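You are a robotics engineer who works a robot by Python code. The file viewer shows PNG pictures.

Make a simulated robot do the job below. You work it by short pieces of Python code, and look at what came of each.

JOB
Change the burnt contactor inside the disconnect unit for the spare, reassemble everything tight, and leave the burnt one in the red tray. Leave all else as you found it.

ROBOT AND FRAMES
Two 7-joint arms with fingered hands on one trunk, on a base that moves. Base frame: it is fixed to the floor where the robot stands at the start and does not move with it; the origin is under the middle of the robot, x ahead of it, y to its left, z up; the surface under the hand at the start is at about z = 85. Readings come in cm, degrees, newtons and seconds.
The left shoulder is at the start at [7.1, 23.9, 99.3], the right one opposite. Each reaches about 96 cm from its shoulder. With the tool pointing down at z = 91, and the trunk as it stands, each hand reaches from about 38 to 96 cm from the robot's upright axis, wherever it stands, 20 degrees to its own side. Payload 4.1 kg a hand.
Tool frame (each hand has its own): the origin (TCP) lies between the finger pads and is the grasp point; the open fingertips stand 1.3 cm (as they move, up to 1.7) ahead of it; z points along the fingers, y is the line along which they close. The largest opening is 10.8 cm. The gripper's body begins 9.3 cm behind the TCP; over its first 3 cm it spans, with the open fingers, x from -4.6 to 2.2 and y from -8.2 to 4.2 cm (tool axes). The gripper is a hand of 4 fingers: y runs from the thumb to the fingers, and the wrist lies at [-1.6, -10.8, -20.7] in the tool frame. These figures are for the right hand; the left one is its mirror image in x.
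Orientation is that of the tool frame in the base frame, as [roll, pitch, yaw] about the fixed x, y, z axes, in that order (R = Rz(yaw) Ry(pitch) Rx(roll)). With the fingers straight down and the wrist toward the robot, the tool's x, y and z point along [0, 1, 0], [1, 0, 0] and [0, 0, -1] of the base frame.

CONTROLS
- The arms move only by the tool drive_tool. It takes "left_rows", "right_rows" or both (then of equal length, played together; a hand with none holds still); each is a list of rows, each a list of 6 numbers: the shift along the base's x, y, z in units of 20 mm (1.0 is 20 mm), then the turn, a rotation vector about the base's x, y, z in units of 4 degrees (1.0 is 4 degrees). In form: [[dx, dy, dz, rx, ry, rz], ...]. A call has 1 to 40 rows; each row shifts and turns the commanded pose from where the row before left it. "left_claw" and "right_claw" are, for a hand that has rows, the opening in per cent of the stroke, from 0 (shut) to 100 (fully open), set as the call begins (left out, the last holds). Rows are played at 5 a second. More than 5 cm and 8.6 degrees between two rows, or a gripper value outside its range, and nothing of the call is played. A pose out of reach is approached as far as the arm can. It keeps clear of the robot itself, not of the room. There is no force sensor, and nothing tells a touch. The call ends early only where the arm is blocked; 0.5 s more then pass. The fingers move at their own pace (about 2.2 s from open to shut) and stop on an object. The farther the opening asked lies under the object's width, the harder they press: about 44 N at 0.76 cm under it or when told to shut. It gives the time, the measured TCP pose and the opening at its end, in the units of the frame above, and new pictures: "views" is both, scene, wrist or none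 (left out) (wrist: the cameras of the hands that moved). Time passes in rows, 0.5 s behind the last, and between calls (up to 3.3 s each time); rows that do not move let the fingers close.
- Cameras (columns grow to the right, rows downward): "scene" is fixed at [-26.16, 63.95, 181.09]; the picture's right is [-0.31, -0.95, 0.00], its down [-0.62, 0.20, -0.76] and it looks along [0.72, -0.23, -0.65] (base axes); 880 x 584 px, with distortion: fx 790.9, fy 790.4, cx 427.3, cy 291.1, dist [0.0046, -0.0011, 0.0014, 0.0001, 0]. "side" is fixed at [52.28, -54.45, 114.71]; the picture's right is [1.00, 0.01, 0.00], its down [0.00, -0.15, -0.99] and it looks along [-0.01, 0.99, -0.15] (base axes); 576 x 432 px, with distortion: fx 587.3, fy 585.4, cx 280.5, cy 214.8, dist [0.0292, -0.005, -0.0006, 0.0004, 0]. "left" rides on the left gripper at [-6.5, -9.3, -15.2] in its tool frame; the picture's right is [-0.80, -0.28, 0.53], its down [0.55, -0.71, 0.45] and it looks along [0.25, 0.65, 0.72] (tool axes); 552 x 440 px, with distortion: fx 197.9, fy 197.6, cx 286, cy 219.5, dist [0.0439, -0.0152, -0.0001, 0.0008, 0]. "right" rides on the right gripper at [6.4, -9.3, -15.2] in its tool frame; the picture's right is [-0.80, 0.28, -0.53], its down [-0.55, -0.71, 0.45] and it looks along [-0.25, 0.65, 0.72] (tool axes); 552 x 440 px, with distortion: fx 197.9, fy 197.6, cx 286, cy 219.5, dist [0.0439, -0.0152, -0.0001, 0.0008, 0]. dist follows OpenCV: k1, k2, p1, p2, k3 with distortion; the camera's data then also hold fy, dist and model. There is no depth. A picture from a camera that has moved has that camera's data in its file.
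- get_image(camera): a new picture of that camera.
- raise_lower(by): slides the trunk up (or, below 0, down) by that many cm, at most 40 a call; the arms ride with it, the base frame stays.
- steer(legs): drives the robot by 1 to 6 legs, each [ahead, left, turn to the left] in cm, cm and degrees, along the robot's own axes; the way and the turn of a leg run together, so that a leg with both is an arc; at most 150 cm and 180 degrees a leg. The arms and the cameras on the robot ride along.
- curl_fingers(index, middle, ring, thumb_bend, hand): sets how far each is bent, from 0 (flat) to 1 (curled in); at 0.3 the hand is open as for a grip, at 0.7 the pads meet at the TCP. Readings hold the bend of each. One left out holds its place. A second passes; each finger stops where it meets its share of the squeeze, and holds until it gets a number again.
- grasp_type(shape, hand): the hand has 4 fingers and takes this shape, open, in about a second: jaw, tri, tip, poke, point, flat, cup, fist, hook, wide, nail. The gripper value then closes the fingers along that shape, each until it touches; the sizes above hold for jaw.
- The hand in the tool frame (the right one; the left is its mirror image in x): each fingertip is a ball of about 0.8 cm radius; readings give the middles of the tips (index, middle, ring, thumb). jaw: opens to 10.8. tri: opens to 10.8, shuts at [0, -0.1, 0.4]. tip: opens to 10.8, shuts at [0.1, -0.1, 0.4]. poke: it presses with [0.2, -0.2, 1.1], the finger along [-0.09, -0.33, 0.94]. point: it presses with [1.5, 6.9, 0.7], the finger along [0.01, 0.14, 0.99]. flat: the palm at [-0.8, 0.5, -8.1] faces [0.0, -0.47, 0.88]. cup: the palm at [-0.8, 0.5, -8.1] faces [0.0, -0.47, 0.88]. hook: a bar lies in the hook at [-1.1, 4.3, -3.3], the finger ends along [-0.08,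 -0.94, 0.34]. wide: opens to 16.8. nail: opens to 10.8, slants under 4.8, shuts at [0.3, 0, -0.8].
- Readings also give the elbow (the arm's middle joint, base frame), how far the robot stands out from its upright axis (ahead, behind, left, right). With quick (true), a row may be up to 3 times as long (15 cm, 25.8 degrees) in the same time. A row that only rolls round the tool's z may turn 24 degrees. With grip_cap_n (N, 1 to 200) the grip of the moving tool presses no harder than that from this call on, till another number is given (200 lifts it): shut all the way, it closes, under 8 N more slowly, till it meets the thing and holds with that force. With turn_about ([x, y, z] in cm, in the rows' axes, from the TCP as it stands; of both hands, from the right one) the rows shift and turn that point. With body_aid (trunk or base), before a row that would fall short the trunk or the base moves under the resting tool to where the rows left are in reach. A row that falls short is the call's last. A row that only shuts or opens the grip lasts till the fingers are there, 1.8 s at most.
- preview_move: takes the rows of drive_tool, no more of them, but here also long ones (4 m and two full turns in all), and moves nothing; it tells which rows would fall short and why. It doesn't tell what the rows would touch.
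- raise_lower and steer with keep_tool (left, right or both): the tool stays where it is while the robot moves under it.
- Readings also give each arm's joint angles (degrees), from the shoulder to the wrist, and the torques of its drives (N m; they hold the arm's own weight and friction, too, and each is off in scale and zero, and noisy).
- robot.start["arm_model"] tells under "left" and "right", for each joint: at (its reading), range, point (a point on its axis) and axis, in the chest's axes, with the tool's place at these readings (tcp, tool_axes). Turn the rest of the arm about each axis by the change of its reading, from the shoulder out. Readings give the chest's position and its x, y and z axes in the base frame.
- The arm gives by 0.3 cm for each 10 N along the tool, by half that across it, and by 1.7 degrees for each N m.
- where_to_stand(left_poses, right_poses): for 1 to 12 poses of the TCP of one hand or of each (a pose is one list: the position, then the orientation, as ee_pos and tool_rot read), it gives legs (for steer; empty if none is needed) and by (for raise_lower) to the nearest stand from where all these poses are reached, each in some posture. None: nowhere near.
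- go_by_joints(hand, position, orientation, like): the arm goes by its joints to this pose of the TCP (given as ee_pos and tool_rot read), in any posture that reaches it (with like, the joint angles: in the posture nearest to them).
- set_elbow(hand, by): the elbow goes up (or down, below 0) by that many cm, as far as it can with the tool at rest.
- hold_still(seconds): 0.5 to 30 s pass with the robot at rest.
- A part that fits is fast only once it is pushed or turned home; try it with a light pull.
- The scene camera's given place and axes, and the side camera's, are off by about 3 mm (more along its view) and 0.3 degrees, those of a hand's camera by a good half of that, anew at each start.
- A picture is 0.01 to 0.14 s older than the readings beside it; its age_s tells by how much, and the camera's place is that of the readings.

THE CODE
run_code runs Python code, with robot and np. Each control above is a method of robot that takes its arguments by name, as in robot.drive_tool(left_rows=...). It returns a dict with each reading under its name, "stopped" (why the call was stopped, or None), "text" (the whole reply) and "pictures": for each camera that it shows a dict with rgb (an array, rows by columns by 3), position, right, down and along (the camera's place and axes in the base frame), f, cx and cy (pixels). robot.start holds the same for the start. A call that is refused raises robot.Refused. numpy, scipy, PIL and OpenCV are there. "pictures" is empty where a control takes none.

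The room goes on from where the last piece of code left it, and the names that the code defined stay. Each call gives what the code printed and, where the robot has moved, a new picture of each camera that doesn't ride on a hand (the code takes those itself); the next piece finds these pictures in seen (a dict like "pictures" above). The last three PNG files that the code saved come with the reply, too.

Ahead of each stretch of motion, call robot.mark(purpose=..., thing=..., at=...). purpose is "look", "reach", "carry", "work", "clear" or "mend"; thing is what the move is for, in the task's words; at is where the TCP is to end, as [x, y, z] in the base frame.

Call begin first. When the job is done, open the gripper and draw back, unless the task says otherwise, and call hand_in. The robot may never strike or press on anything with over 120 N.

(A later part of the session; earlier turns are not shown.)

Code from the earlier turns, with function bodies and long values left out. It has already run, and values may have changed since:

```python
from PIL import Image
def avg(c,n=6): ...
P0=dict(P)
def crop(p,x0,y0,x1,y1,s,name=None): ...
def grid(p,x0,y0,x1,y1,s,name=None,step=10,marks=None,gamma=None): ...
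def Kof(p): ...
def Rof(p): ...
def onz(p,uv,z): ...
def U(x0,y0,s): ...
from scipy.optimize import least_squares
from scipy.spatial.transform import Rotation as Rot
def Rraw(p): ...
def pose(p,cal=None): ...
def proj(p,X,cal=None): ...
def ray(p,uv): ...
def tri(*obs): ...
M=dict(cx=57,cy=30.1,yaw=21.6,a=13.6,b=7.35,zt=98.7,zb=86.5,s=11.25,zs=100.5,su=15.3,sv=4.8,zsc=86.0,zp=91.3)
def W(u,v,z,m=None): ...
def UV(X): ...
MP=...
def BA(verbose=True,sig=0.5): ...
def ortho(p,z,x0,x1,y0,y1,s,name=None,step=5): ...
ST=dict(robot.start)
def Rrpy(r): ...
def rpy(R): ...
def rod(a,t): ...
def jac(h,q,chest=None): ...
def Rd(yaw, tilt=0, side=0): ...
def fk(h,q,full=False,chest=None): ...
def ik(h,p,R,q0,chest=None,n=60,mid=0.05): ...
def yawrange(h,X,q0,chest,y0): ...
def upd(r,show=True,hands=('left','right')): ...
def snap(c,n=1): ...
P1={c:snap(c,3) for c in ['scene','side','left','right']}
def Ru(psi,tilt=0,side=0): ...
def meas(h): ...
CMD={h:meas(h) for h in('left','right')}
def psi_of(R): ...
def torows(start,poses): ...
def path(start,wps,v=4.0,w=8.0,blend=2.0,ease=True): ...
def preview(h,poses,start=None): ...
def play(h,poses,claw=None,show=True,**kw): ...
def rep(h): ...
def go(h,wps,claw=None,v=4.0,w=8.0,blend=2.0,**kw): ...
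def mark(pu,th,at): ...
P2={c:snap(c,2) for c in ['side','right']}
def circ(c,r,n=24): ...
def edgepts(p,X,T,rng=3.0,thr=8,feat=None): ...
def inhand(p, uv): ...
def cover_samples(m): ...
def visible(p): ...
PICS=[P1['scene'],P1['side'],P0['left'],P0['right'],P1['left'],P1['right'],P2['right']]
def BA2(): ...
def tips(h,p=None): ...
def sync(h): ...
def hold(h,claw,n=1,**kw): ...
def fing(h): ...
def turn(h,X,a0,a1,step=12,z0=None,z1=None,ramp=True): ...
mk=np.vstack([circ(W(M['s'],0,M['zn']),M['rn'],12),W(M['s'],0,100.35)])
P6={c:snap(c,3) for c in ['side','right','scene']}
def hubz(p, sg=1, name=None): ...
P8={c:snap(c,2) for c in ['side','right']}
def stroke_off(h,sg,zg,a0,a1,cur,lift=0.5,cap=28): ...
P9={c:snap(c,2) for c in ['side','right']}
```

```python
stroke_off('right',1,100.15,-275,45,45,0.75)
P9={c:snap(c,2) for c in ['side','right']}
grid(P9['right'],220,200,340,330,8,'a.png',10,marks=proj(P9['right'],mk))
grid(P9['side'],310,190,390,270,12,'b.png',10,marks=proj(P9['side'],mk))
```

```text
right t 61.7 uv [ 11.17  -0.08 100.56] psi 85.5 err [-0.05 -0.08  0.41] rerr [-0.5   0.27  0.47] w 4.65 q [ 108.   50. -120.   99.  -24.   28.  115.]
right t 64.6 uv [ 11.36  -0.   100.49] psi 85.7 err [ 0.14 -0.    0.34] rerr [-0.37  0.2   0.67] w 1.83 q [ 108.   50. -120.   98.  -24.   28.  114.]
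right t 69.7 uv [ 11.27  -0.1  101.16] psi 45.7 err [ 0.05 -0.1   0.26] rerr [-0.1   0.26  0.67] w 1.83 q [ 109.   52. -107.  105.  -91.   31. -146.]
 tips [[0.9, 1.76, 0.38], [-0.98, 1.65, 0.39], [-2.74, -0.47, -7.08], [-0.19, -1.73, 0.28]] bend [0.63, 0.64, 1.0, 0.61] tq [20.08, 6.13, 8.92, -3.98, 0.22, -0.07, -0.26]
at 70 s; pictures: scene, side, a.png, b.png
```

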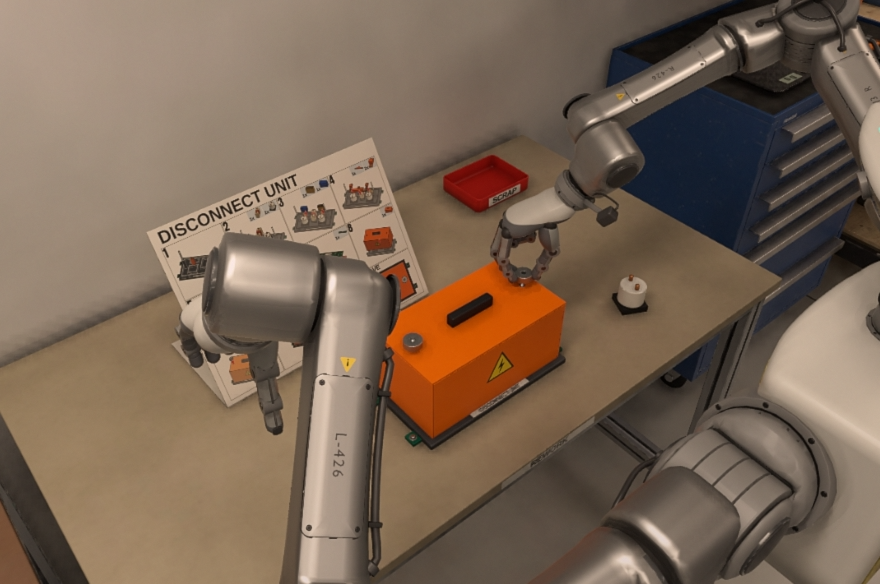

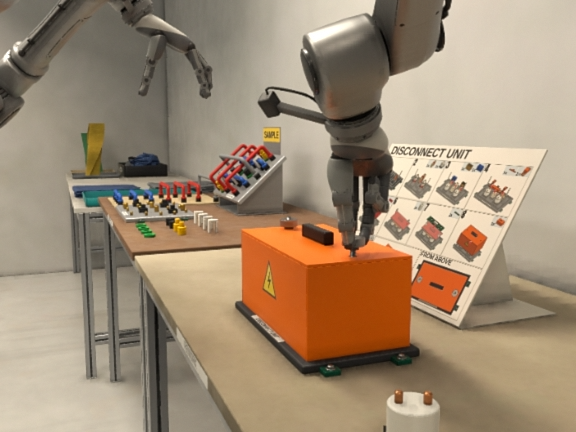

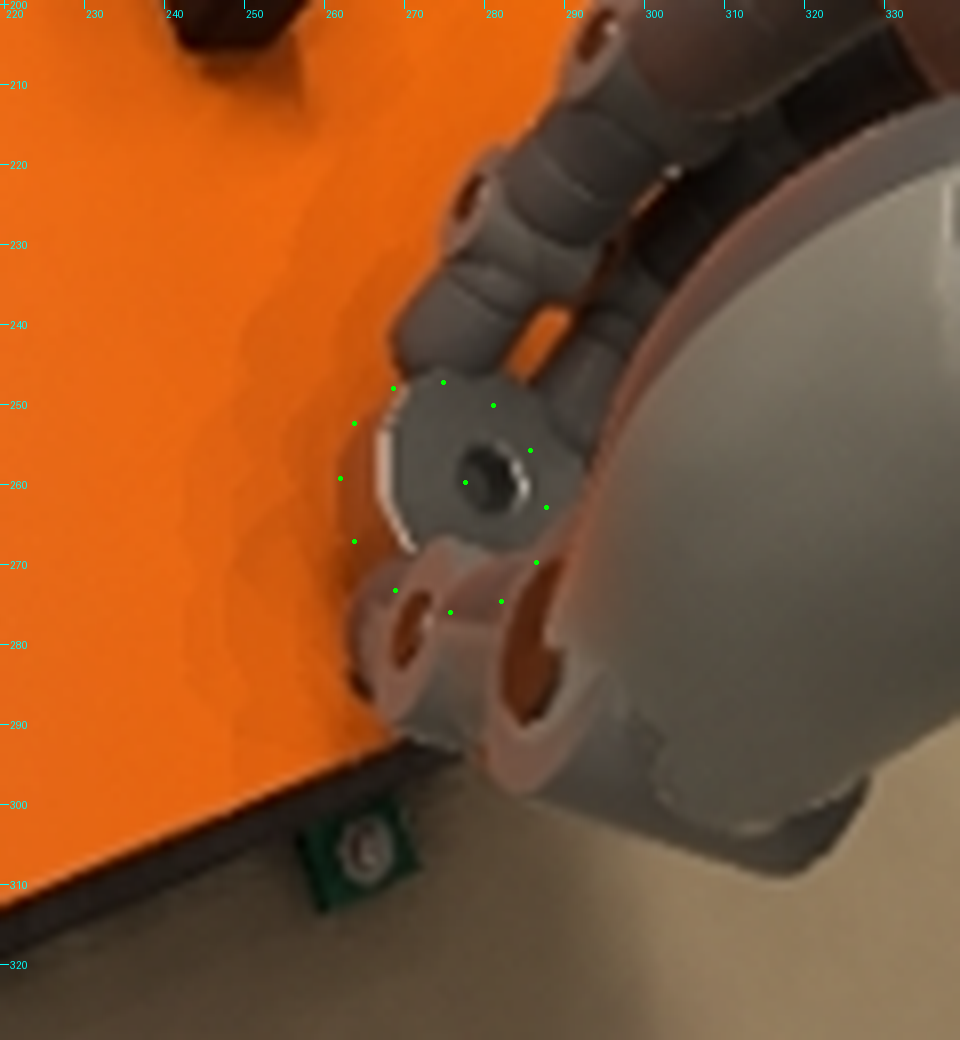

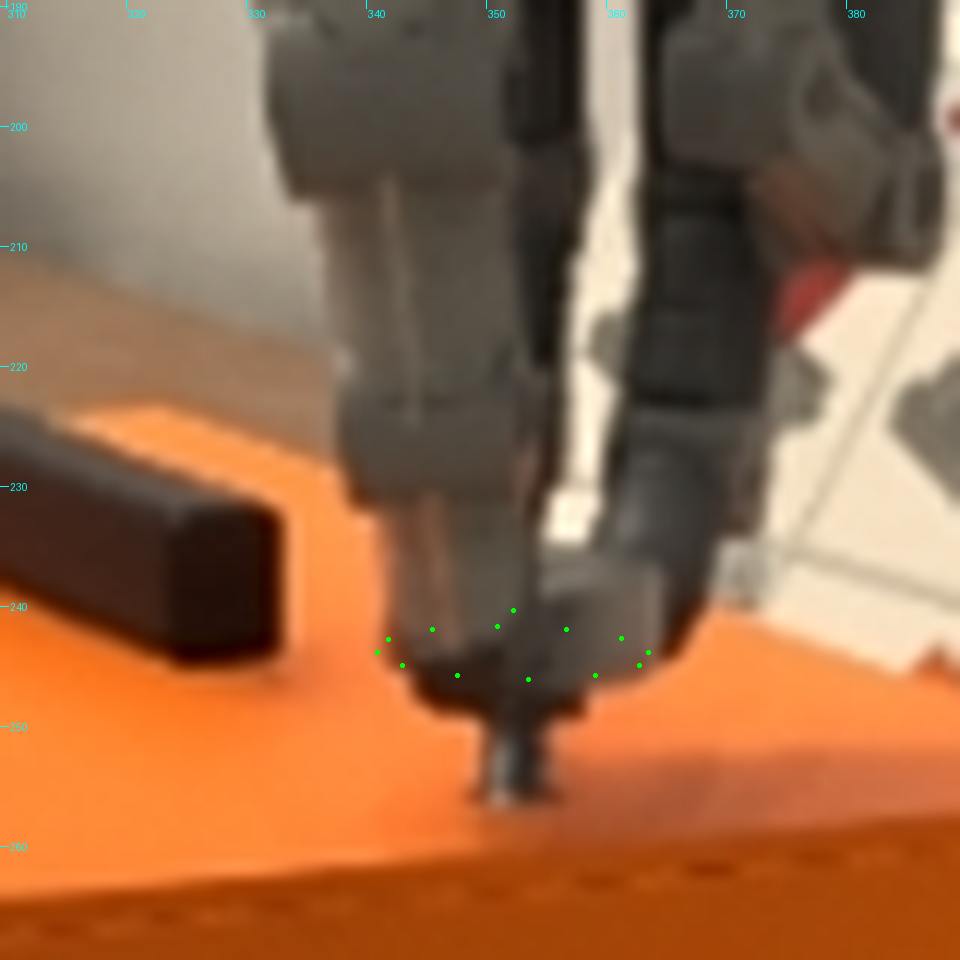

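```python
def zoom(items,name,s=10,r=20,cols=3,marks=None,gamma=None):
    ims=[]
    for p,uv in items:
        x,y=int(round(uv[0])),int(round(uv[1]))
        ims.append(grid(p,x-r,y-r,x+r,y+r,s,None,10 if r>12 else 5,marks=None if marks is None else proj(p,marks),gamma=gamma))
    w=ims[0].width; rows=(len(ims)+cols-1)//cols
    out=Image.new('RGB',(w*min(cols,len(ims)),w*rows))
    for i,im in enumerate(ims): out.paste(im,((i%cols)*w,(i//cols)*w))
    out.save(name)
def look3(ps,X,name,**kw): zoom([(p,proj(p,X)[0]) for p in ps],name,**kw)
X,e=tri((P1['scene'],(781,278)),(P2['right'],(200,82.5)),(P0['right'],(357.5,410.5))); print(X,UV(X),e)
X=onz(P1['scene'],(781,278),85)
look3([P1['scene'],P2['right'],P0['right']],X,'a.png',marks=[X])
b=[W(su*14.6,sv*8.4,z) for su in(-1,1) for sv in(-1,1) for z in(85,86.15)]
grid(P1['side'],290,335,430,385,8,'b.png',10,marks=proj(P1['side'],b),gamma=.7)
def fitcirc(p,c,r,z=None,skip=None,n=36,rng=2.5,fitr=False,thr=8):
    c=np.array(c,float)
    for it in range(3):
        an=np.linspace(0,2*np.pi,n,endpoint=False); D_=np.c_[np.cos(an),np.sin(an),0*an]
        ob=[o for o in edgepts(p,c+r*D_,np.c_[-np.sin(an),np.cos(an),0*an],rng,thr) if not(skip and skip(o[1]))]
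        I=[o[0] for o in ob]; U_=np.array([o[1] for o in ob]); N_=np.array([o[2] for o in ob])
        f=lambda x:((proj(p,np.r_[x[:2],c[2]]+(x[2] if fitr else r)*D_[I])-U_)*N_).sum(1)
        o=least_squares(f,np.r_[c[:2],r] if fitr else c[:2],loss='cauchy',f_scale=.4); c[:2]=o.x[:2]
        if fitr: r=o.x[2]
    return c,r,len(I),np.median(np.abs(o.fun))
def intool(h,X,p=None):
    T=meas(h) if p is None else p['T'+h]; return (np.array(X)-T[0])@T[1]
X=onz(P9['right'],(280.6,259.3),100.88); print(UV(X),intool('right',X))
```

```text
[ 61.63 -34.77  84.8 ] [ 62.32 -18.97  84.8 ] [array([-0.1,  0.4]), array([ 0.3, -0.4]), array([ 0.1, -0.3])]
[ 11.33  -0.03 100.88] [-0.1   0.01  0.28]
at 70 s; pictures: a.png, b.png
```

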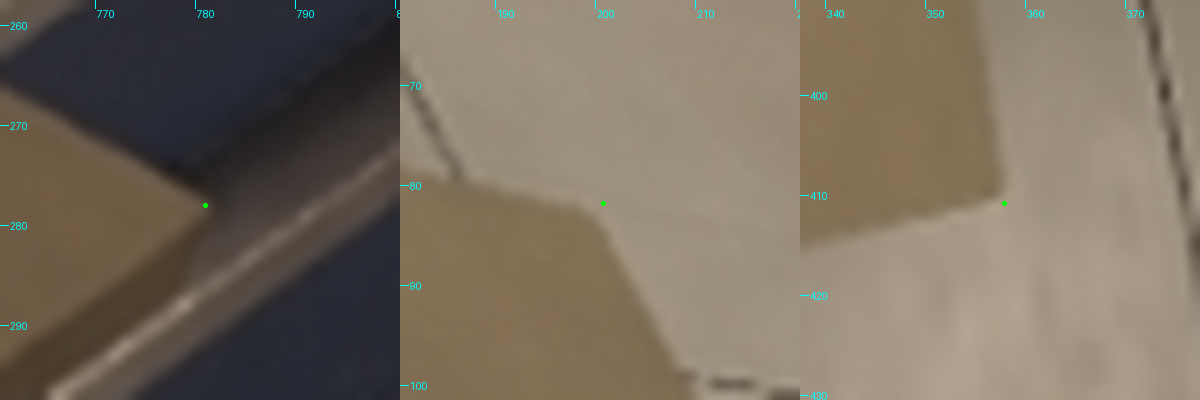

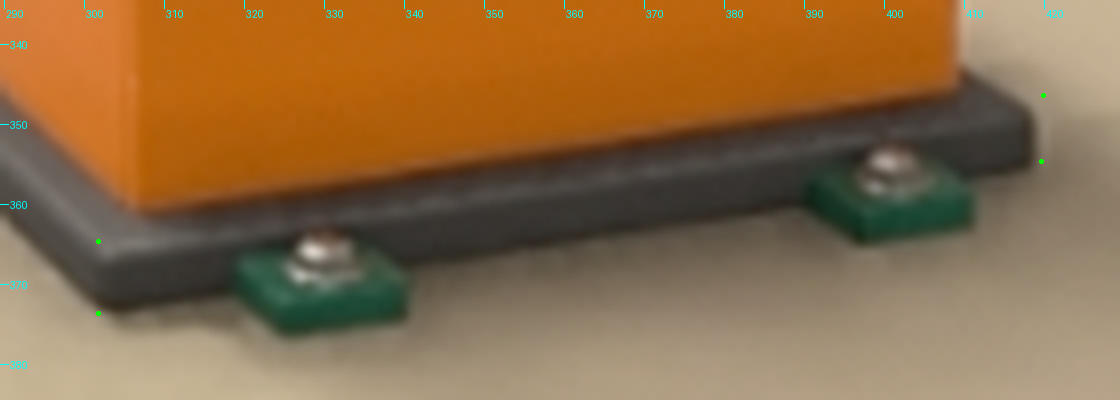

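```python
sync('left'); sync('right')
NL=W(-11.22,0,99.9)
pre=[(W(-25,-6,114),Ru(-60)),(W(-11.22,0,106),Ru(-130)),(NL,Ru(-130))]
preview('left',pre+turn('left',NL,-130,-330,10,ramp=False))
preview('left',pre+turn('left',NL,-130,230,10,ramp=False))
q=ST['left_joint angles']
for p_,R_ in path(CMD['left'],pre): q,e=ik('left',p_,R_,q)
for a in list(range(-130,-300,-20))+list(range(-270,200,30)):
    q,e=ik('left',NL,Ru(a),q); ps=fk('left',q,True)[2]; print(a,q.round(0),round(e,2),UV(ps[3]).round(0),UV(ps[5]).round(0))
```

```text
left hand would fall short: row 16, 17, 18, 19, 20, 21, 22, 23 (row 16: joint 6, 7 at its end (1 is at the shoulder); short by 0.2 cm and 6.0 degrees; another posture of the arm reaches the last pose; with body_aid the robot looks for a place from which the rows are in reach)
left fingertips at the last pose, as now bent (base frame): [[57.4, 44.7, 99.5], [56.0, 46.0, 99.5], [54.6, 47.1, 99.9], [48.4, 36.2, 99.7]]
left hand would fall short: row 30, 31, 32, 33, 34, 35, 36, 37, 38, 39 (row 30: joint 3, 7 at its end (1 is at the shoulder); short by 0.2 cm and 3.0 degrees; another posture of the arm reaches the last pose; with body_aid the robot looks for a place from which the rows are in reach)
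left fingertips at the last pose, as now bent (base frame): [[50.0, 35.0, 99.5], [51.7, 34.3, 99.5], [53.5, 33.7, 99.9], [55.5, 46.1, 99.7]]
-130 [ 62.  55. -43.  98. 119. -98. -71.] 0.0 [-39. -19. 115.] [-18.   8. 121.]
-150 [  68.   51.  -48.   93.  121. -107.  -87.] 0.0 [-36. -17. 116.] [-15.  10. 121.]
-170 [  75.   50.  -58.   91.  123. -112. -105.] 0.0 [-34. -15. 119.] [-11.  11. 121.]
-190 [  84.   49.  -73.   92.  124. -112. -124.] 0.0 [-32. -14. 124.] [ -8.  10. 121.]
-210 [  90.   48.  -83.   96.  120. -112. -142.] 0.0 [-30. -13. 127.] [ -4.   9. 121.]
-230 [  94.   48.  -88.  102.  113. -112. -157.] 0.0 [-29. -13. 129.] [ -2.   6. 121.]
-250 [  93.   49.  -87.  110.  103. -113. -170.] 0.34 [-30. -14. 128.] [ -0.   2. 121.]
-270 [  91.   51.  -86.  118.   91. -113. -170.] 5.52 [-32. -14. 128.] [ -0.  -2. 121.]
-290 [ 124.   45. -129.  126.   90.  -74. -170.] 10.09 [-24. -18. 144.] [ -2.  -6. 121.]
-270 [  91.   51.  -86.  118.   91. -113. -170.] 5.52 [-32. -14. 128.] [ -0.  -2. 121.]
-240 [  94.   48.  -89.  106.  109. -112. -164.] 0.0 [-29. -13. 129.] [ -1.   4. 121.]
-210 [  96.   48.  -91.   95.  123. -107. -145.] 0.0 [-29. -13. 130.] [ -4.   9. 121.]
-180 [  94.   51.  -90.   90.  134. -100. -125.] 0.0 [-31. -14. 130.] [-10.  11. 121.]
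-150 [  93.   57.  -88.   91.  139.  -87. -103.] 0.0 [-35. -16. 130.] [-15.  10. 121.]
-120 [ 92.  65. -89.  99. 140. -69. -81.] 0.0 [-39. -20. 130.] [-20.   7. 121.]
-90 [ 97.  73. -97. 111. 133. -46. -52.] 0.0 [-42. -24. 133.] [-22.   2. 121.]
-60 [ 113.   74. -124.  125.  100.  -19.    2.] 0.0 [-41. -26. 138.] [-21.  -4. 121.]
-30 [ 103.   77. -118.  133.   48.  -35.   70.] 0.01 [-43. -27. 135.] [-18.  -9. 121.]
0 [ 101.   73. -113.  137.   44.  -60.  103.] 0.0 [-42. -24. 134.] [-13. -11. 121.]
30 [ 102.   64. -109.  136.   56.  -81.  129.] 0.0 [-37. -20. 134.] [ -7. -10. 121.]
60 [ 103.   56. -105.  129.   76.  -94.  153.] 0.0 [-32. -17. 135.] [ -3.  -7. 121.]
90 [ 121.   42. -125.  117.  105.  -80.  170.] 0.05 [-22. -17. 143.] [ -0.  -2. 121.]
120 [ 130.   25. -143.  101.  140.  -71.  170.] 0.03 [-10. -18. 145.] [ -1.   4. 121.]
150 [ 128.   21. -145.   88.  162.  -78.  170.] 6.14 [ -8. -17. 144.] [ -1.   8. 121.]
180 [ 124.   24. -145.   78.  162.  -85.  170.] 12.89 [-11. -15. 142.] [ -5.  12. 122.]
at 70 s; pictures: scene, side
```

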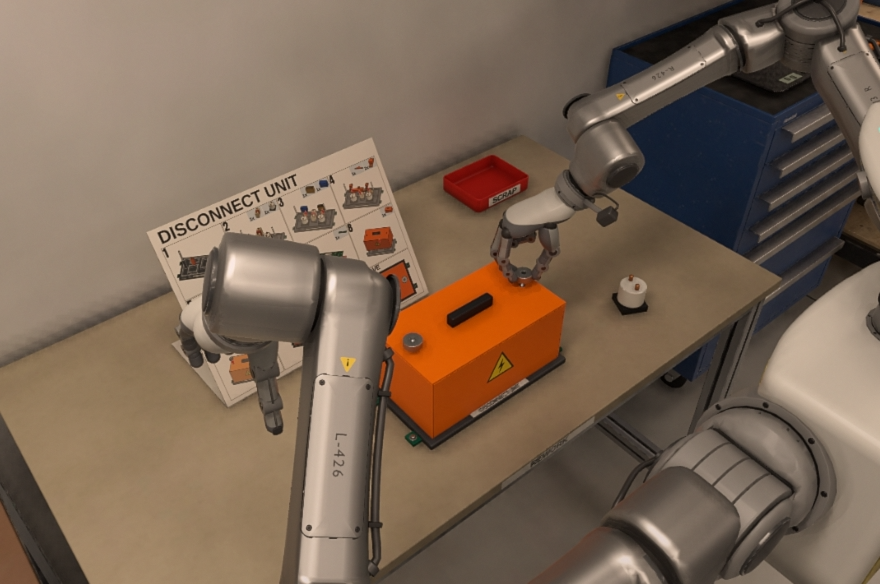

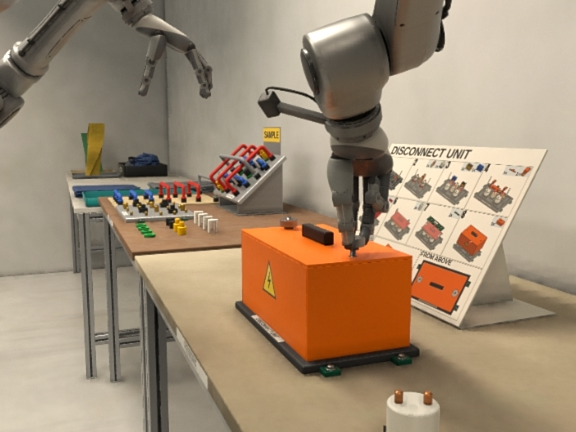

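```python
def play2(pl,pr,cl=None,cr=None,show=True,**kw):
    n=max(len(pl),len(pr)); pl=list(pl)+[pl[-1]]*(n-len(pl)); pr=list(pr)+[pr[-1]]*(n-len(pr))
    for i in range(0,n,40):
        a=dict(left_rows=torows(CMD['left'],pl[i:i+40]),right_rows=torows(CMD['right'],pr[i:i+40]))
        if i==0 and cl is not None: a['left_claw']=float(cl)
        if i==0 and cr is not None: a['right_claw']=float(cr)
        r=robot.drive_tool(**a,**kw); upd(r,False); CMD['left']=pl[i:i+40][-1]; CMD['right']=pr[i:i+40][-1]
        if r.get('stopped'): print(r['text']); break
    if show: rep('left'); rep('right')
    return r
REC={}
REC['nutR_on']=(meas('right'),P9['right'])
nutRpos=W(22.5,-12,86.9)
mark('carry','right thumb nut',nutRpos)
p,R=CMD['right']
go('right',[(p+[0,0,4.5],R,1.2),(W(21,-10,104),Ru(20)),(nutRpos+[0,0,4],Ru(10)),(nutRpos+[0,0,0.8],Ru(10),1.5)],blend=1.5)
sync('right')
go('right',[(nutRpos+[0,0,-0.08],Ru(10))],v=0.5,blend=0); fing('right')
Pa={c:snap(c,2) for c in ['side','right']}
look3([Pa['side'],Pa['right']],nutRpos-[0,0,1],'a.png',r=30,s=9)
```

```text
right t 73.9 uv [ 22.64 -11.95  87.85] psi 10.0 err [0.14 0.05 0.15] rerr [ 0.07  0.27 -0.03] w 1.81 q [  96.   53. -110.  136. -143.   66.  -68.]
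right t 75.0 uv [ 22.46 -11.98  86.56] psi 9.9 err [-0.04  0.02 -0.26] rerr [-0.33 -0.43 -0.13] w 1.86 q [  95.   52. -110.  136. -145.   68.  -68.]
 tips [[0.98, 1.61, 0.4], [-0.98, 1.65, 0.39], [-2.74, -0.47, -7.08], [-0.08, -1.94, 0.12]] bend [0.64, 0.64, 1.0, 0.61] tq [16.79, 3.82, 6.91, 0.62, -0.36, 0.44, -0.22]
at 75 s; pictures: scene, side, a.png
```

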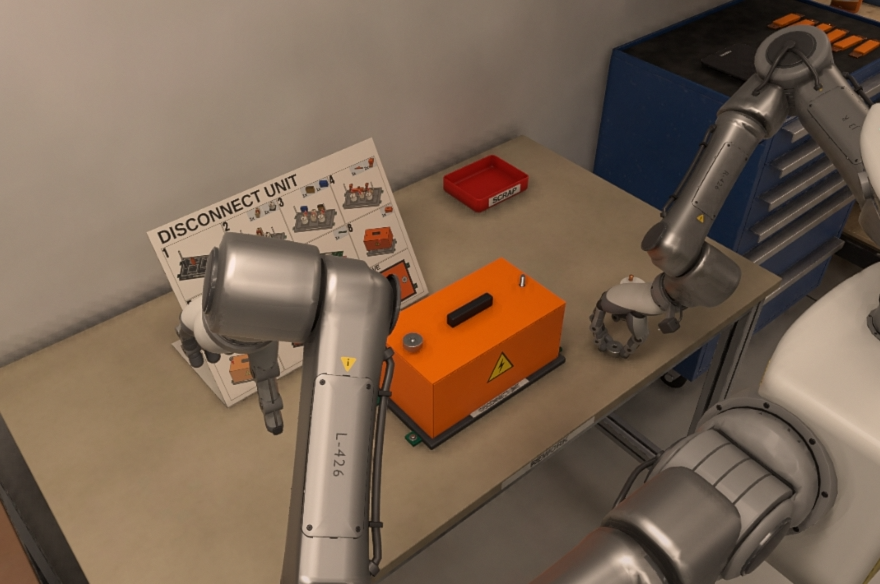

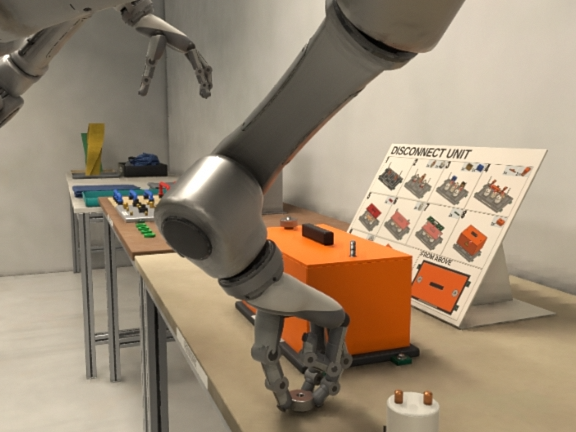

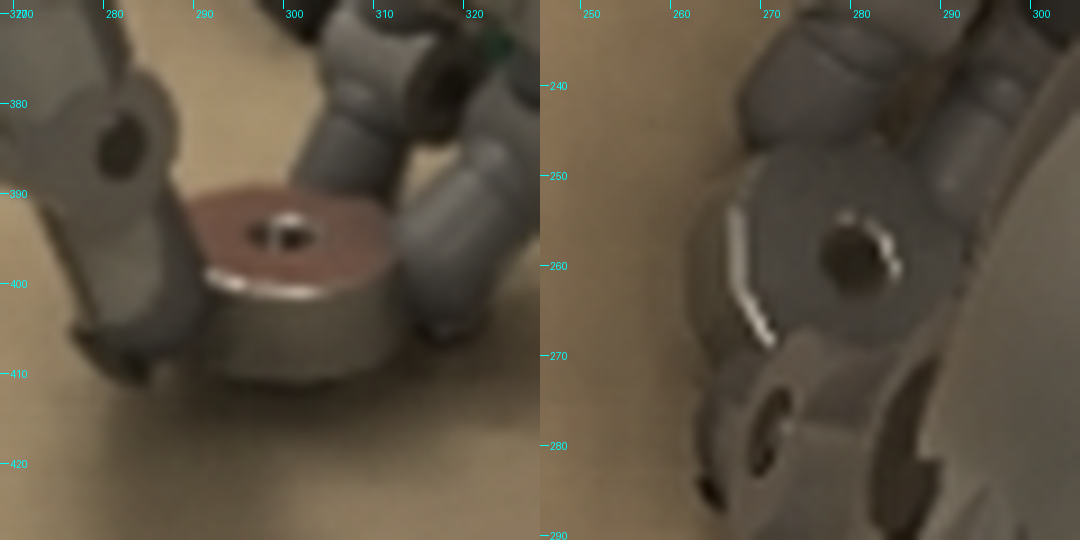

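```python
X,e=tri((Pa['side'],(299.7,395.2)),(Pa['right'],(280.2,258.6))); print(UV(X),e,intool('right',X))
MOUNT={}
for h in('left','right'):
    for p in([P1[h]]+([P2[h],P6[h],P9[h],Pa[h]] if h=='right' else [])):
        T=p['T'+h]; print(h,((np.array(p['position'])-T[0])@T[1]).round(3), np.degrees(Rot.from_matrix(T[1].T@Rraw(p).T).as_rotvec()))
r=robot.get_image(camera='right'); print(r['text'],r['taken'],r['pictures']['right']['position'],Pa['right']['position'])
```

```text
[ 22.55 -11.91  86.45] [array([ 0.7, -0.6]), array([-0.6,  0.6])] [-0.1   0.05  0.11]
left [ -6.44  -9.14 -15.26] [ -34.23  -48.08 -141.24]
right [  6.33  -9.16 -15.13] [-34.24  48.3  141.23]
right [  6.41  -9.22 -15.07] [-34.36  48.04 141.44]
right [  6.4   -9.22 -15.25] [-34.23  48.1  141.38]
right [  6.44  -9.3  -15.06] [-34.19  47.99 141.48]
right [  6.31  -9.23 -15.22] [-34.07  47.99 141.26]
taken  [ 42.58   5.7  101.69] [ 42.58   5.7  101.69]
at 75 s; pictures: none, as the robot has not moved
```

```python
mark('clear','right thumb nut',W(26,-8,106))
hold('right',42)
REC['nutR_tab']=(meas('right'),snap('right',2))
upd(robot.grasp_type(shape='tri',hand='left'),False)
sync('left')
mark('reach','left thumb nut',NL)
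p,R=CMD['right']
pr=path(CMD['right'],[(p+[0,0,5],R,2),(W(27,-7,106),Ru(25))])
pl=path(CMD['left'],[(W(-25,-6,114),Ru(-60)),(W(-13,0,107),Ru(-130))],w=8.3,blend=1.5)
pl+=turn('left',W(-13,0,107),-130,-230,20)
k=len(pl)-6
for i in range(6): pl[k+i]=(pl[k+i][0],pl[k+i][1])
play2(pl,pr,cl=42)
Pb={c:snap(c,2) for c in ['side','right','left']}
mkL=np.vstack([circ(W(-M['s'],0,M['zn']),M['rn'],12),tips('left'),W(M['s'],0,100.35)])
grid(Pb['left'],140,120,420,380,4,'a.png',20,marks=proj(Pb['left'],np.vstack([mkL,[f(M) for f in MP.values()]])))
grid(Pb['right'],0,0,552,440,2,'b.png',20,marks=proj(Pb['right'],np.vstack([mkL,[f(M) for f in MP.values()]])))
```

```text
right t 76.5 uv [ 22.44 -11.99  86.53] psi 9.9 err [-0.06  0.01 -0.29] rerr [-0.38 -0.34 -0.13] w 4.6 q [  95.   52. -110.  136. -145.   68.  -68.]
left t 83.6 uv [-12.96  -0.41 107.12] psi 129.9 err [ 0.04 -0.41  0.12] rerr [-0.04  0.14 -0.13] w 4.56 q [ 106.   52.  -94.  103.  122. -111. -162.]
right t 83.6 uv [ 26.82  -6.94 105.55] psi 24.8 err [-0.18  0.06 -0.45] rerr [ 0.15 -0.56 -0.23] w 4.65 q [ 125.   76. -121.  127. -102.   38. -123.]
at 84 s; pictures: scene, side, a.png, b.png
```

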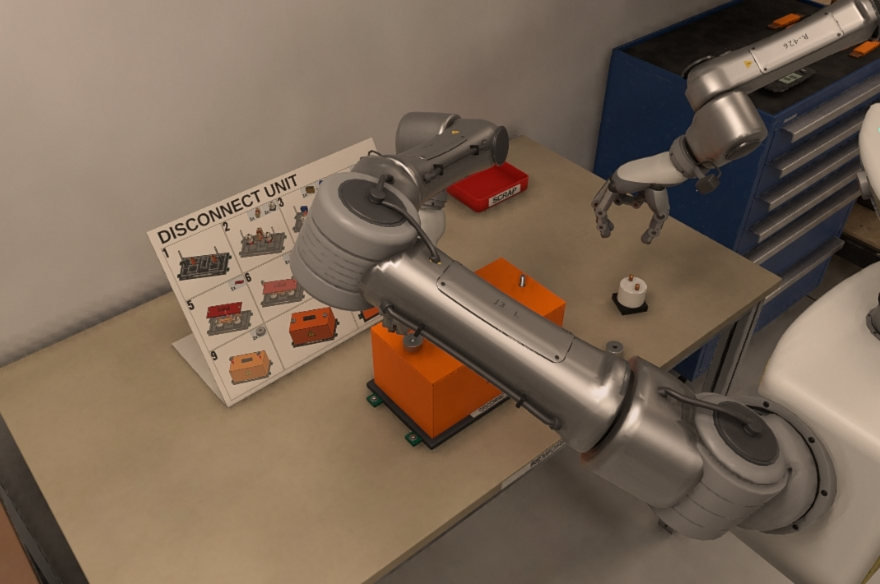

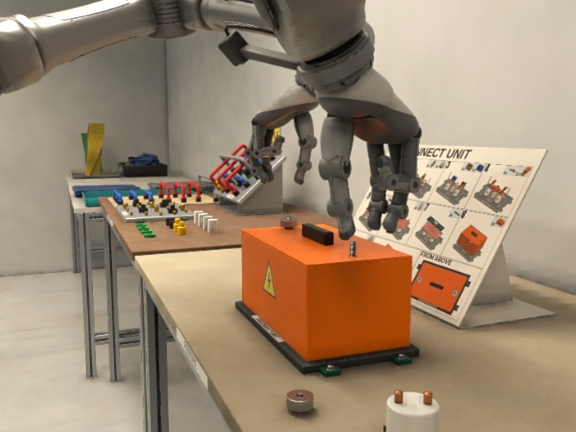

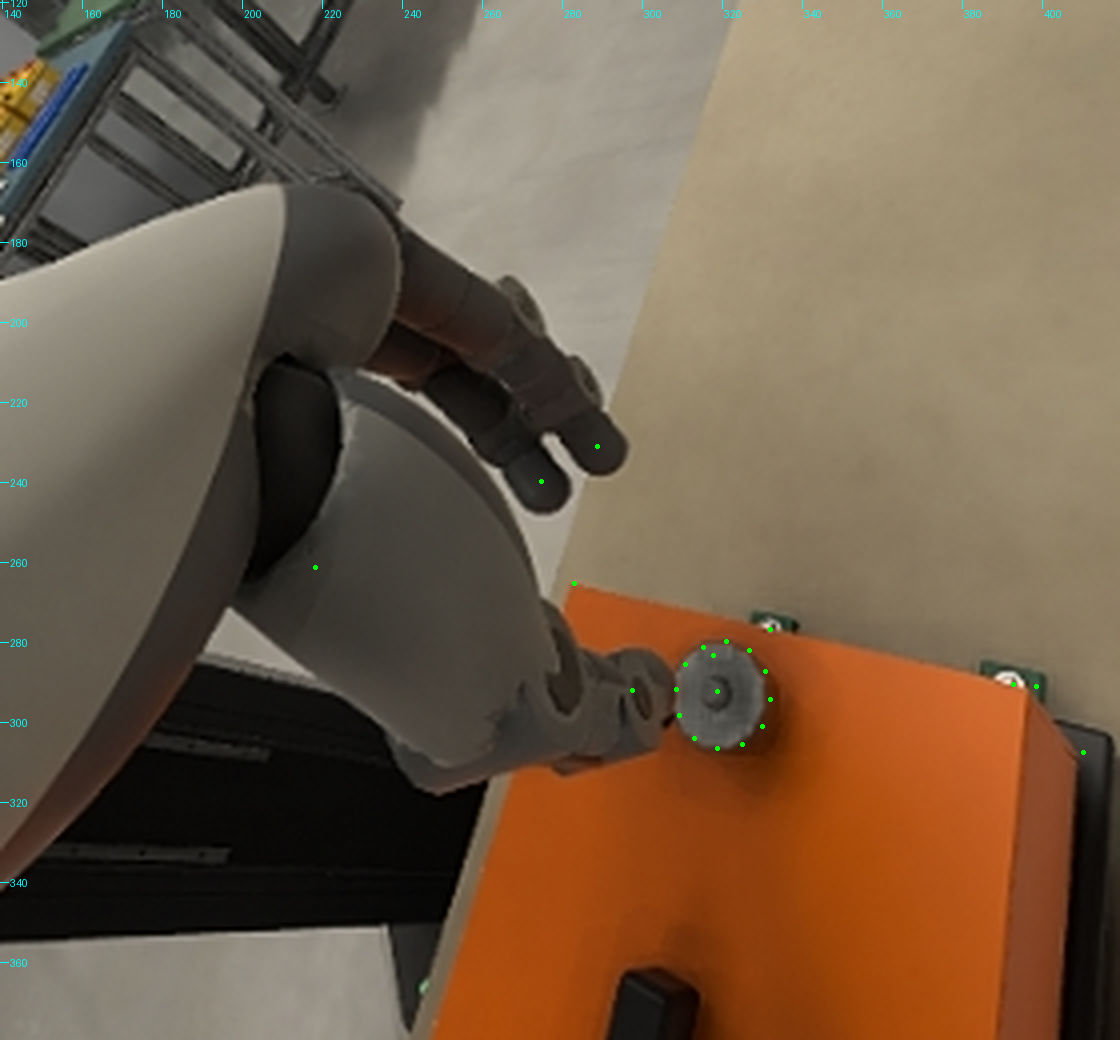

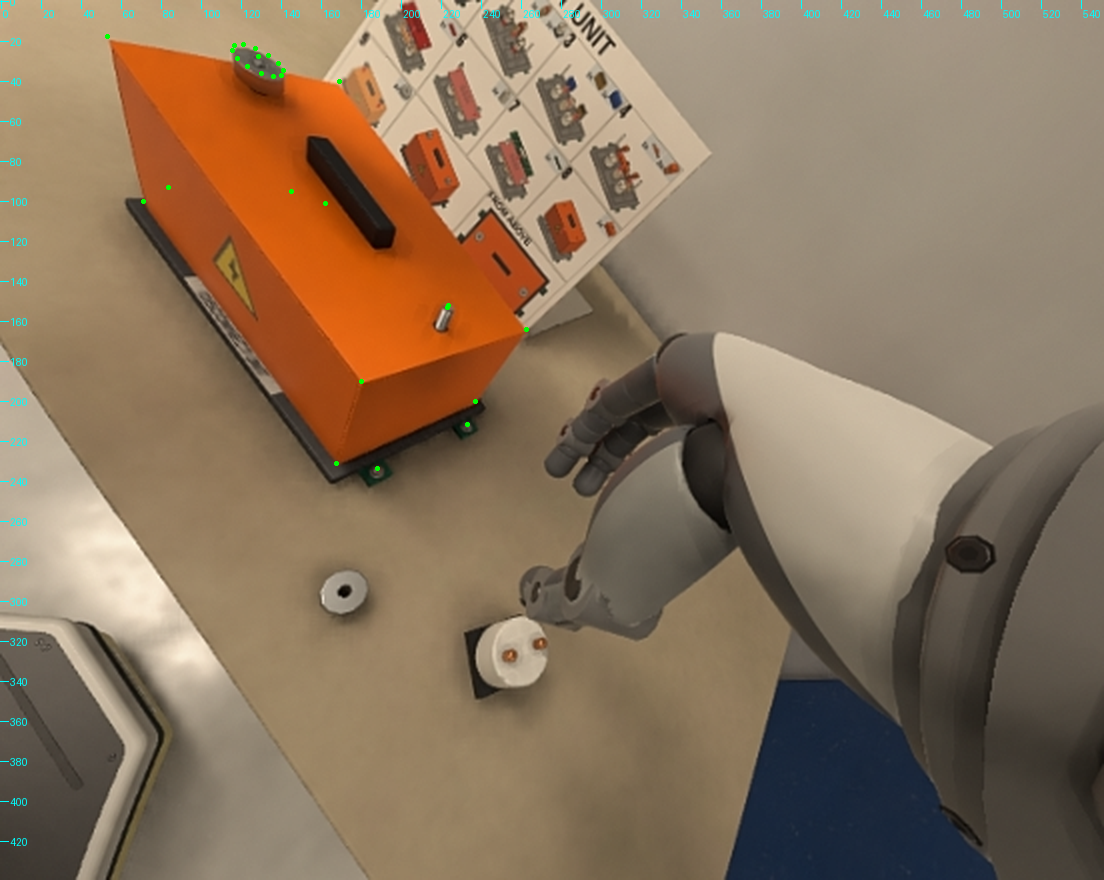

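```python
PICS+=[Pb['left'],Pb['right']]
_vis=visible
def visible(p):
    v=_vis(p)
    return [x for x in v if not(x=='nR' and (p is Pb['left'] or p is Pb['right']))]
BA2()
c,r_,n,e=fitcirc(Pb['left'],W(-11.22,0,99.89),1.45); print(UV(c),n,e)
E=cover_samples(M)
grid(Pb['left'],260,240,440,400,6,'a.png',20,marks=proj(Pb['left'],np.vstack([E[k][0] for k in E]+[[f(M) for f in MP.values()]])))
```

```text
scene 87 med 0.15 None
side 68 med 0.13 None
left 69 med 0.13 [ 0.02  0.   -0.   -0.03  0.01  0.02]
right 52 med 0.08 [ 0.01 -0.01 -0.    0.02 -0.02  0.01]
left 53 med 0.13 [-0.02  0.01 -0.01  0.08  0.02 -0.01]
right 72 med 0.14 [-0.01 -0.01 -0.05  0.05 -0.    0.03]
right 28 med 0.06 [ 0.   -0.    0.01 -0.01 -0.02  0.03]
left 30 med 0.10 [ 0.01  0.01  0.01 -0.01 -0.02 -0.01]
right 74 med 0.10 [-0.01  0.    0.04 -0.05  0.04 -0.06]
{'scene': array([-0.04,  0.22, -0.26,  0.32, -0.09, -0.15]), 'side': array([ 0.02, -0.18,  0.02,  0.21, -0.04, -0.17]), 'left': array([ 0.12,  0.13,  0.  ,  0.15,  0.06, -0.02]), 'right': array([ 0.28,  0.05, -0.05,  0.05,  0.05,  0.14])}
{'cx': 56.95, 'cy': 30.17, 'yaw': 21.14, 'a': 13.61, 'b': 7.4, 'zt': 98.33, 'zb': 86.18, 's': 11.22, 'zs': 100.2, 'su': 15.42, 'sv': 5.0, 'zsc': 85.94, 'zp': 91.3, 'zn': 99.93, 'rn': 1.45}
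[-11.23   0.01  99.89] 36 0.28382285560097553
at 84 s; pictures: a.png
```

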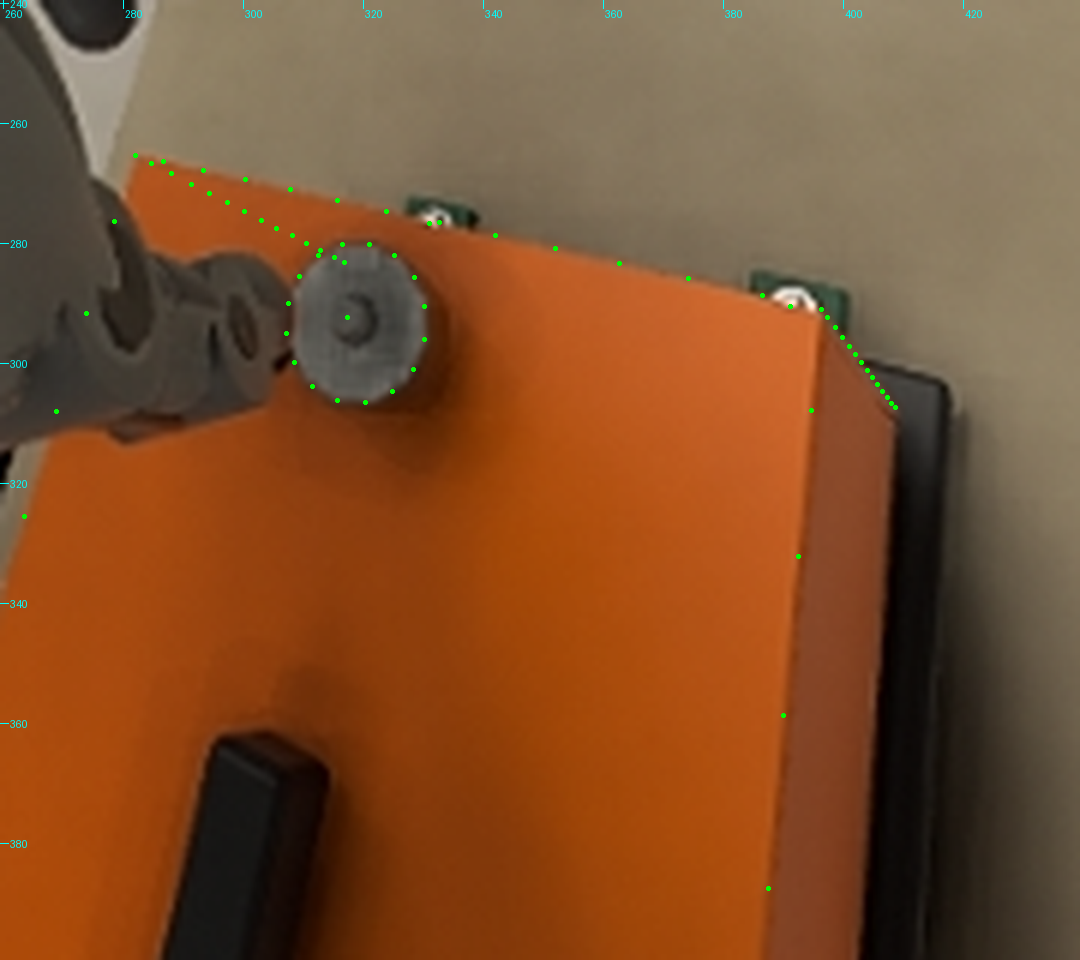

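```python
sync('left'); NL=W(-11.22,0,99.98)
go('left',[(NL+[0,0,3],Ru(-230)),(NL+[0,0,0.1],Ru(-230),1.5)],v=2.5,blend=1.2)
p,_=meas('left'); OFFL=p-CMD['left'][0]; print(OFFL)
hold('left',0,grip_cap_n=44); fing('left')
Pc=snap('left',2)
look3([Pc],NL,'a.png',r=40,s=9,marks=circ(W(-11.22,0,99.93),1.45,12))
```

```text
left t 85.0 uv [-11.16   0.02  99.81] psi 129.8 err [ 0.06  0.02 -0.27] rerr [ 0.01  0.22 -0.24] w 4.56 q [ 100.   47.  -96.  102.  117. -106. -160.]
[ 0.04 -0.05 -0.27]
left t 86.9 uv [-11.    -0.12  99.76] psi 129.7 err [ 0.22 -0.12 -0.32] rerr [-0.03  0.36 -0.34] w 1.65 q [ 100.   47.  -96.  102.  117. -106. -160.]
 tips [[-1.37, 1.61, 0.38], [0.95, 1.53, 0.26], [2.78, -0.7, -6.55], [0.06, -1.87, 0.16]] bend [0.63, 0.65, 0.99, 0.61] tq [33.88, 7.38, 6.4, -3.23, -3.19, -1.09, 0.63]
at 87 s; pictures: scene, side, a.png
```

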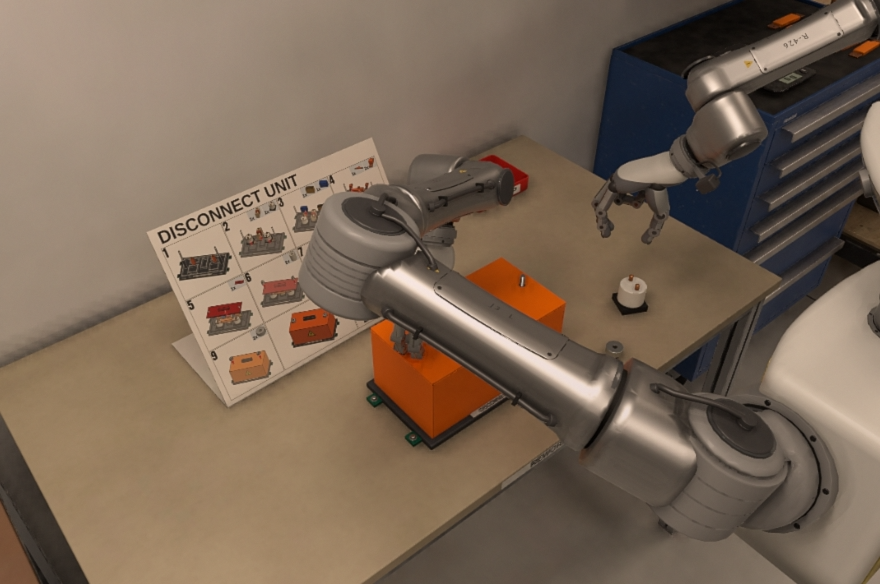

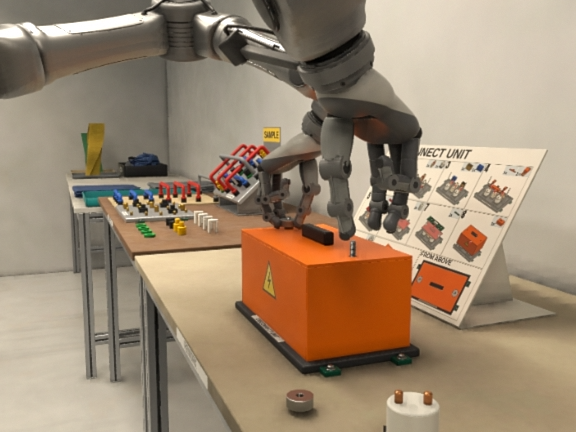

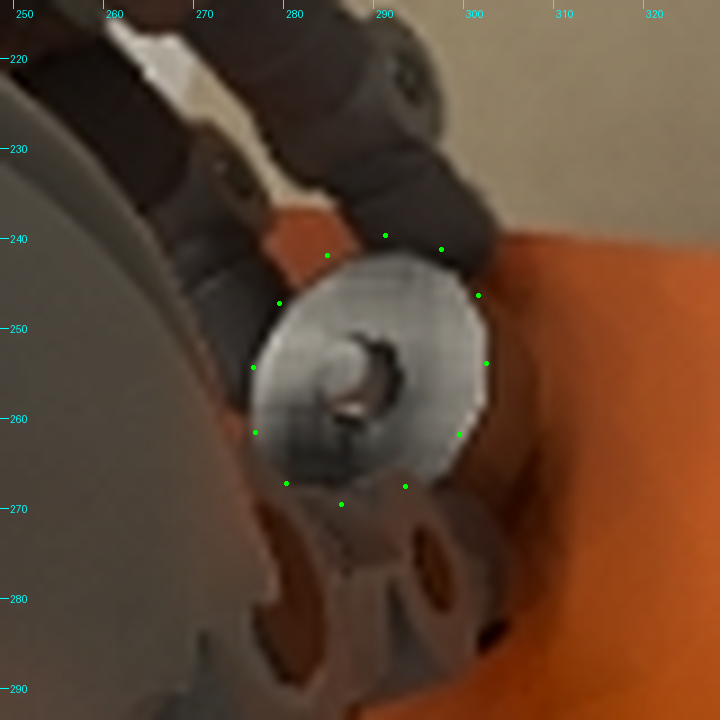

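```python
mark('work','left thumb nut',NL)
poses=turn('left',NL,-230,90,15,z0=100.08,z1=100.25)
r=preview('left',poses)
if 'every row' in r['text']:
    play('left',poses); fing('left')
Pc={c:snap(c,2) for c in('left','side')}
look3([Pc['left'],Pc['side']],NL,'a.png',r=30,s=9,marks=circ(W(-11.22,0,99.93),1.45,12))
```

```text
every row is in reach
left fingertips at the last pose, as now bent (base frame): [[54.0, 42.7, 99.8], [51.7, 41.7, 99.9], [50.9, 38.9, 106.8], [53.8, 39.0, 100.0]]
left t 92.5 uv [-11.16  -0.02 100.04] psi 90.0 err [ 0.06 -0.02 -0.21] rerr [ 0.18 -0.47 -0.04] w 1.66 q [ 115.   47. -116.  118.  101.  -88.  172.]
 tips [[-0.93, 1.57, 0.46], [0.85, 1.63, 0.41], [2.76, -0.54, -7.16], [0.06, -1.87, 0.16]] bend [0.64, 0.64, 1.0, 0.6] tq [32.18, 4.34, 6.8, -4.11, -2.88, -0.24, 0.57]
at 92 s; pictures: scene, side, a.png
```

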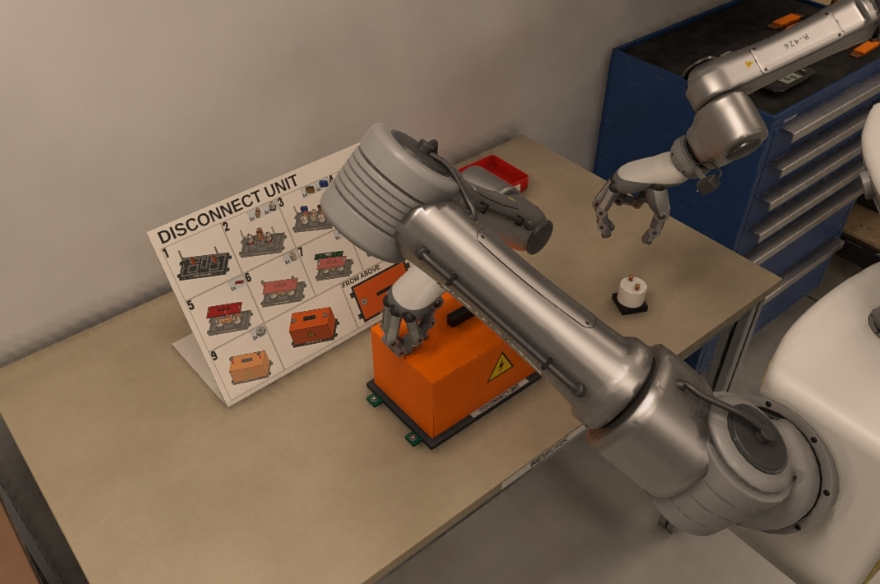

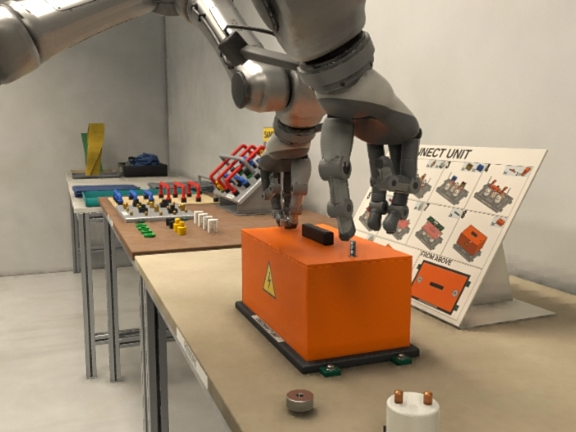

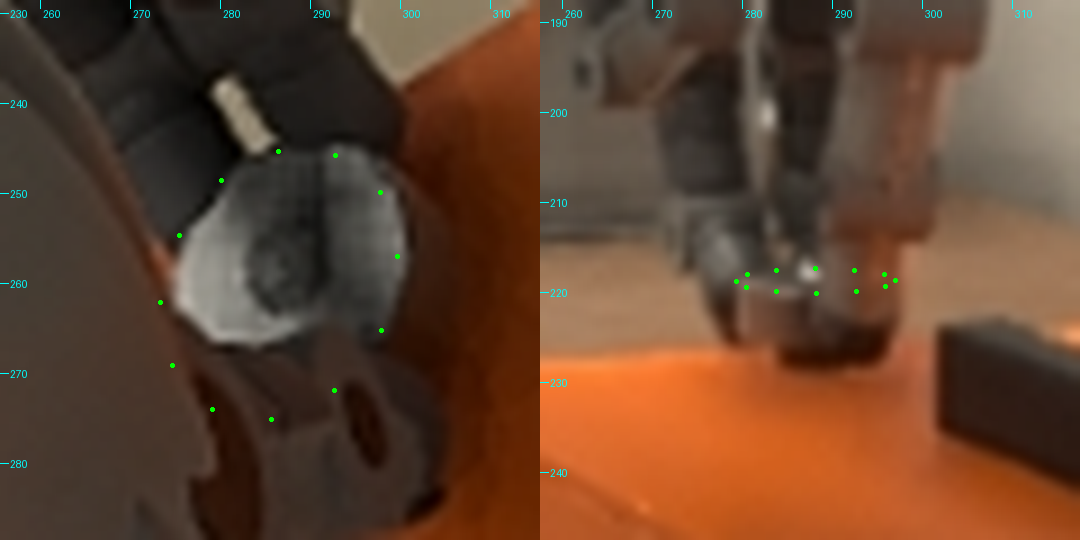

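```python
cur=90
for zg,lift in[(100.25,.12),(100.36,.12),(100.47,.6)]:
    stroke_off('left',-1,zg,-230,82,cur,lift); cur=82
    if ST.get('stopped'): break
Pc={c:snap(c,2) for c in('left','side')}
look3([Pc['left'],Pc['side']],NL,'a.png',r=30,s=9,marks=circ(W(-11.22,0,99.93),1.45,12))
```

```text
left t 98.7 uv [-11.17   0.13 100.24] psi 130.3 err [ 0.05  0.13 -0.01] rerr [-0.18  0.1   0.26] w 4.66 q [ 100.   47.  -96.  102.  117. -106. -159.]
left t 100.6 uv [-10.95   0.26 100.15] psi 130.0 err [ 0.27  0.26 -0.1 ] rerr [ 0.05  0.09 -0.04] w 2.42 q [ 100.   47.  -96.  102.  117. -106. -160.]
left t 106.1 uv [-11.01   0.06 100.32] psi 82.1 err [ 0.21  0.06 -0.05] rerr [ 0.14 -0.17  0.06] w 1.96 q [ 105.   51. -104.  122.   92.  -98.  169.]
 tips [[-1.07, 1.8, 0.36], [1.03, 1.72, 0.41], [2.64, -0.39, -7.13], [-0.01, -1.78, 0.29]] bend [0.63, 0.63, 1.0, 0.62] tq [29.72, 6.03, 6.63, -2.71, -3.01, -0.85, 0.61]
left t 111.8 uv [-11.21   0.21 100.26] psi 130.3 err [ 0.01  0.21 -0.1 ] rerr [0.14 0.04 0.26] w 4.62 q [ 100.   48.  -95.  102.  117. -107. -159.]
left t 113.3 uv [-11.22   0.24 100.26] psi 130.3 err [-0.    0.24 -0.1 ] rerr [0.1  0.18 0.26] w 2.32 q [ 100.   48.  -95.  102.  117. -107. -159.]
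left t 118.7 uv [-10.98   0.08 100.45] psi 82.7 err [ 0.24  0.08 -0.03] rerr [-0.19 -0.05  0.66] w 1.93 q [ 106.   51. -104.  122.   93.  -97.  169.]
 tips [[-0.95, 1.65, 0.42], [0.89, 1.82, 0.36], [2.72, -0.51, -7.09], [0.05, -1.92, 0.29]] bend [0.64, 0.63, 1.0, 0.61] tq [31.78, 3.62, 7.02, -2.74, -2.73, -0.74, 0.47]
left t 124.5 uv [-11.2    0.25 100.66] psi 130.2 err [0.02 0.25 0.19] rerr [-0.05 -0.09  0.16] w 4.46 q [ 100.   48.  -95.  102.  117. -107. -159.]
left t 126.2 uv [-11.22   0.27 100.64] psi 130.3 err [0.   0.27 0.17] rerr [0.14 0.04 0.26] w 1.96 q [ 100.   48.  -95.  102.  117. -107. -159.]
left t 131.7 uv [-11.05   0.15 101.03] psi 82.4 err [ 0.17  0.15 -0.04] rerr [-0.22  0.05  0.36] w 1.75 q [ 107.   51. -105.  122.   94.  -98.  168.]
 tips [[-0.9, 1.74, 0.38], [1.02, 1.74, 0.52], [2.72, -0.42, -7.08], [0.14, -1.93, 0.33]] bend [0.64, 0.63, 1.0, 0.61] tq [34.3, 4.87, 7.93, -3.12, -2.77, -1.48, 0.35]
at 132 s; pictures: scene, side, a.png
```

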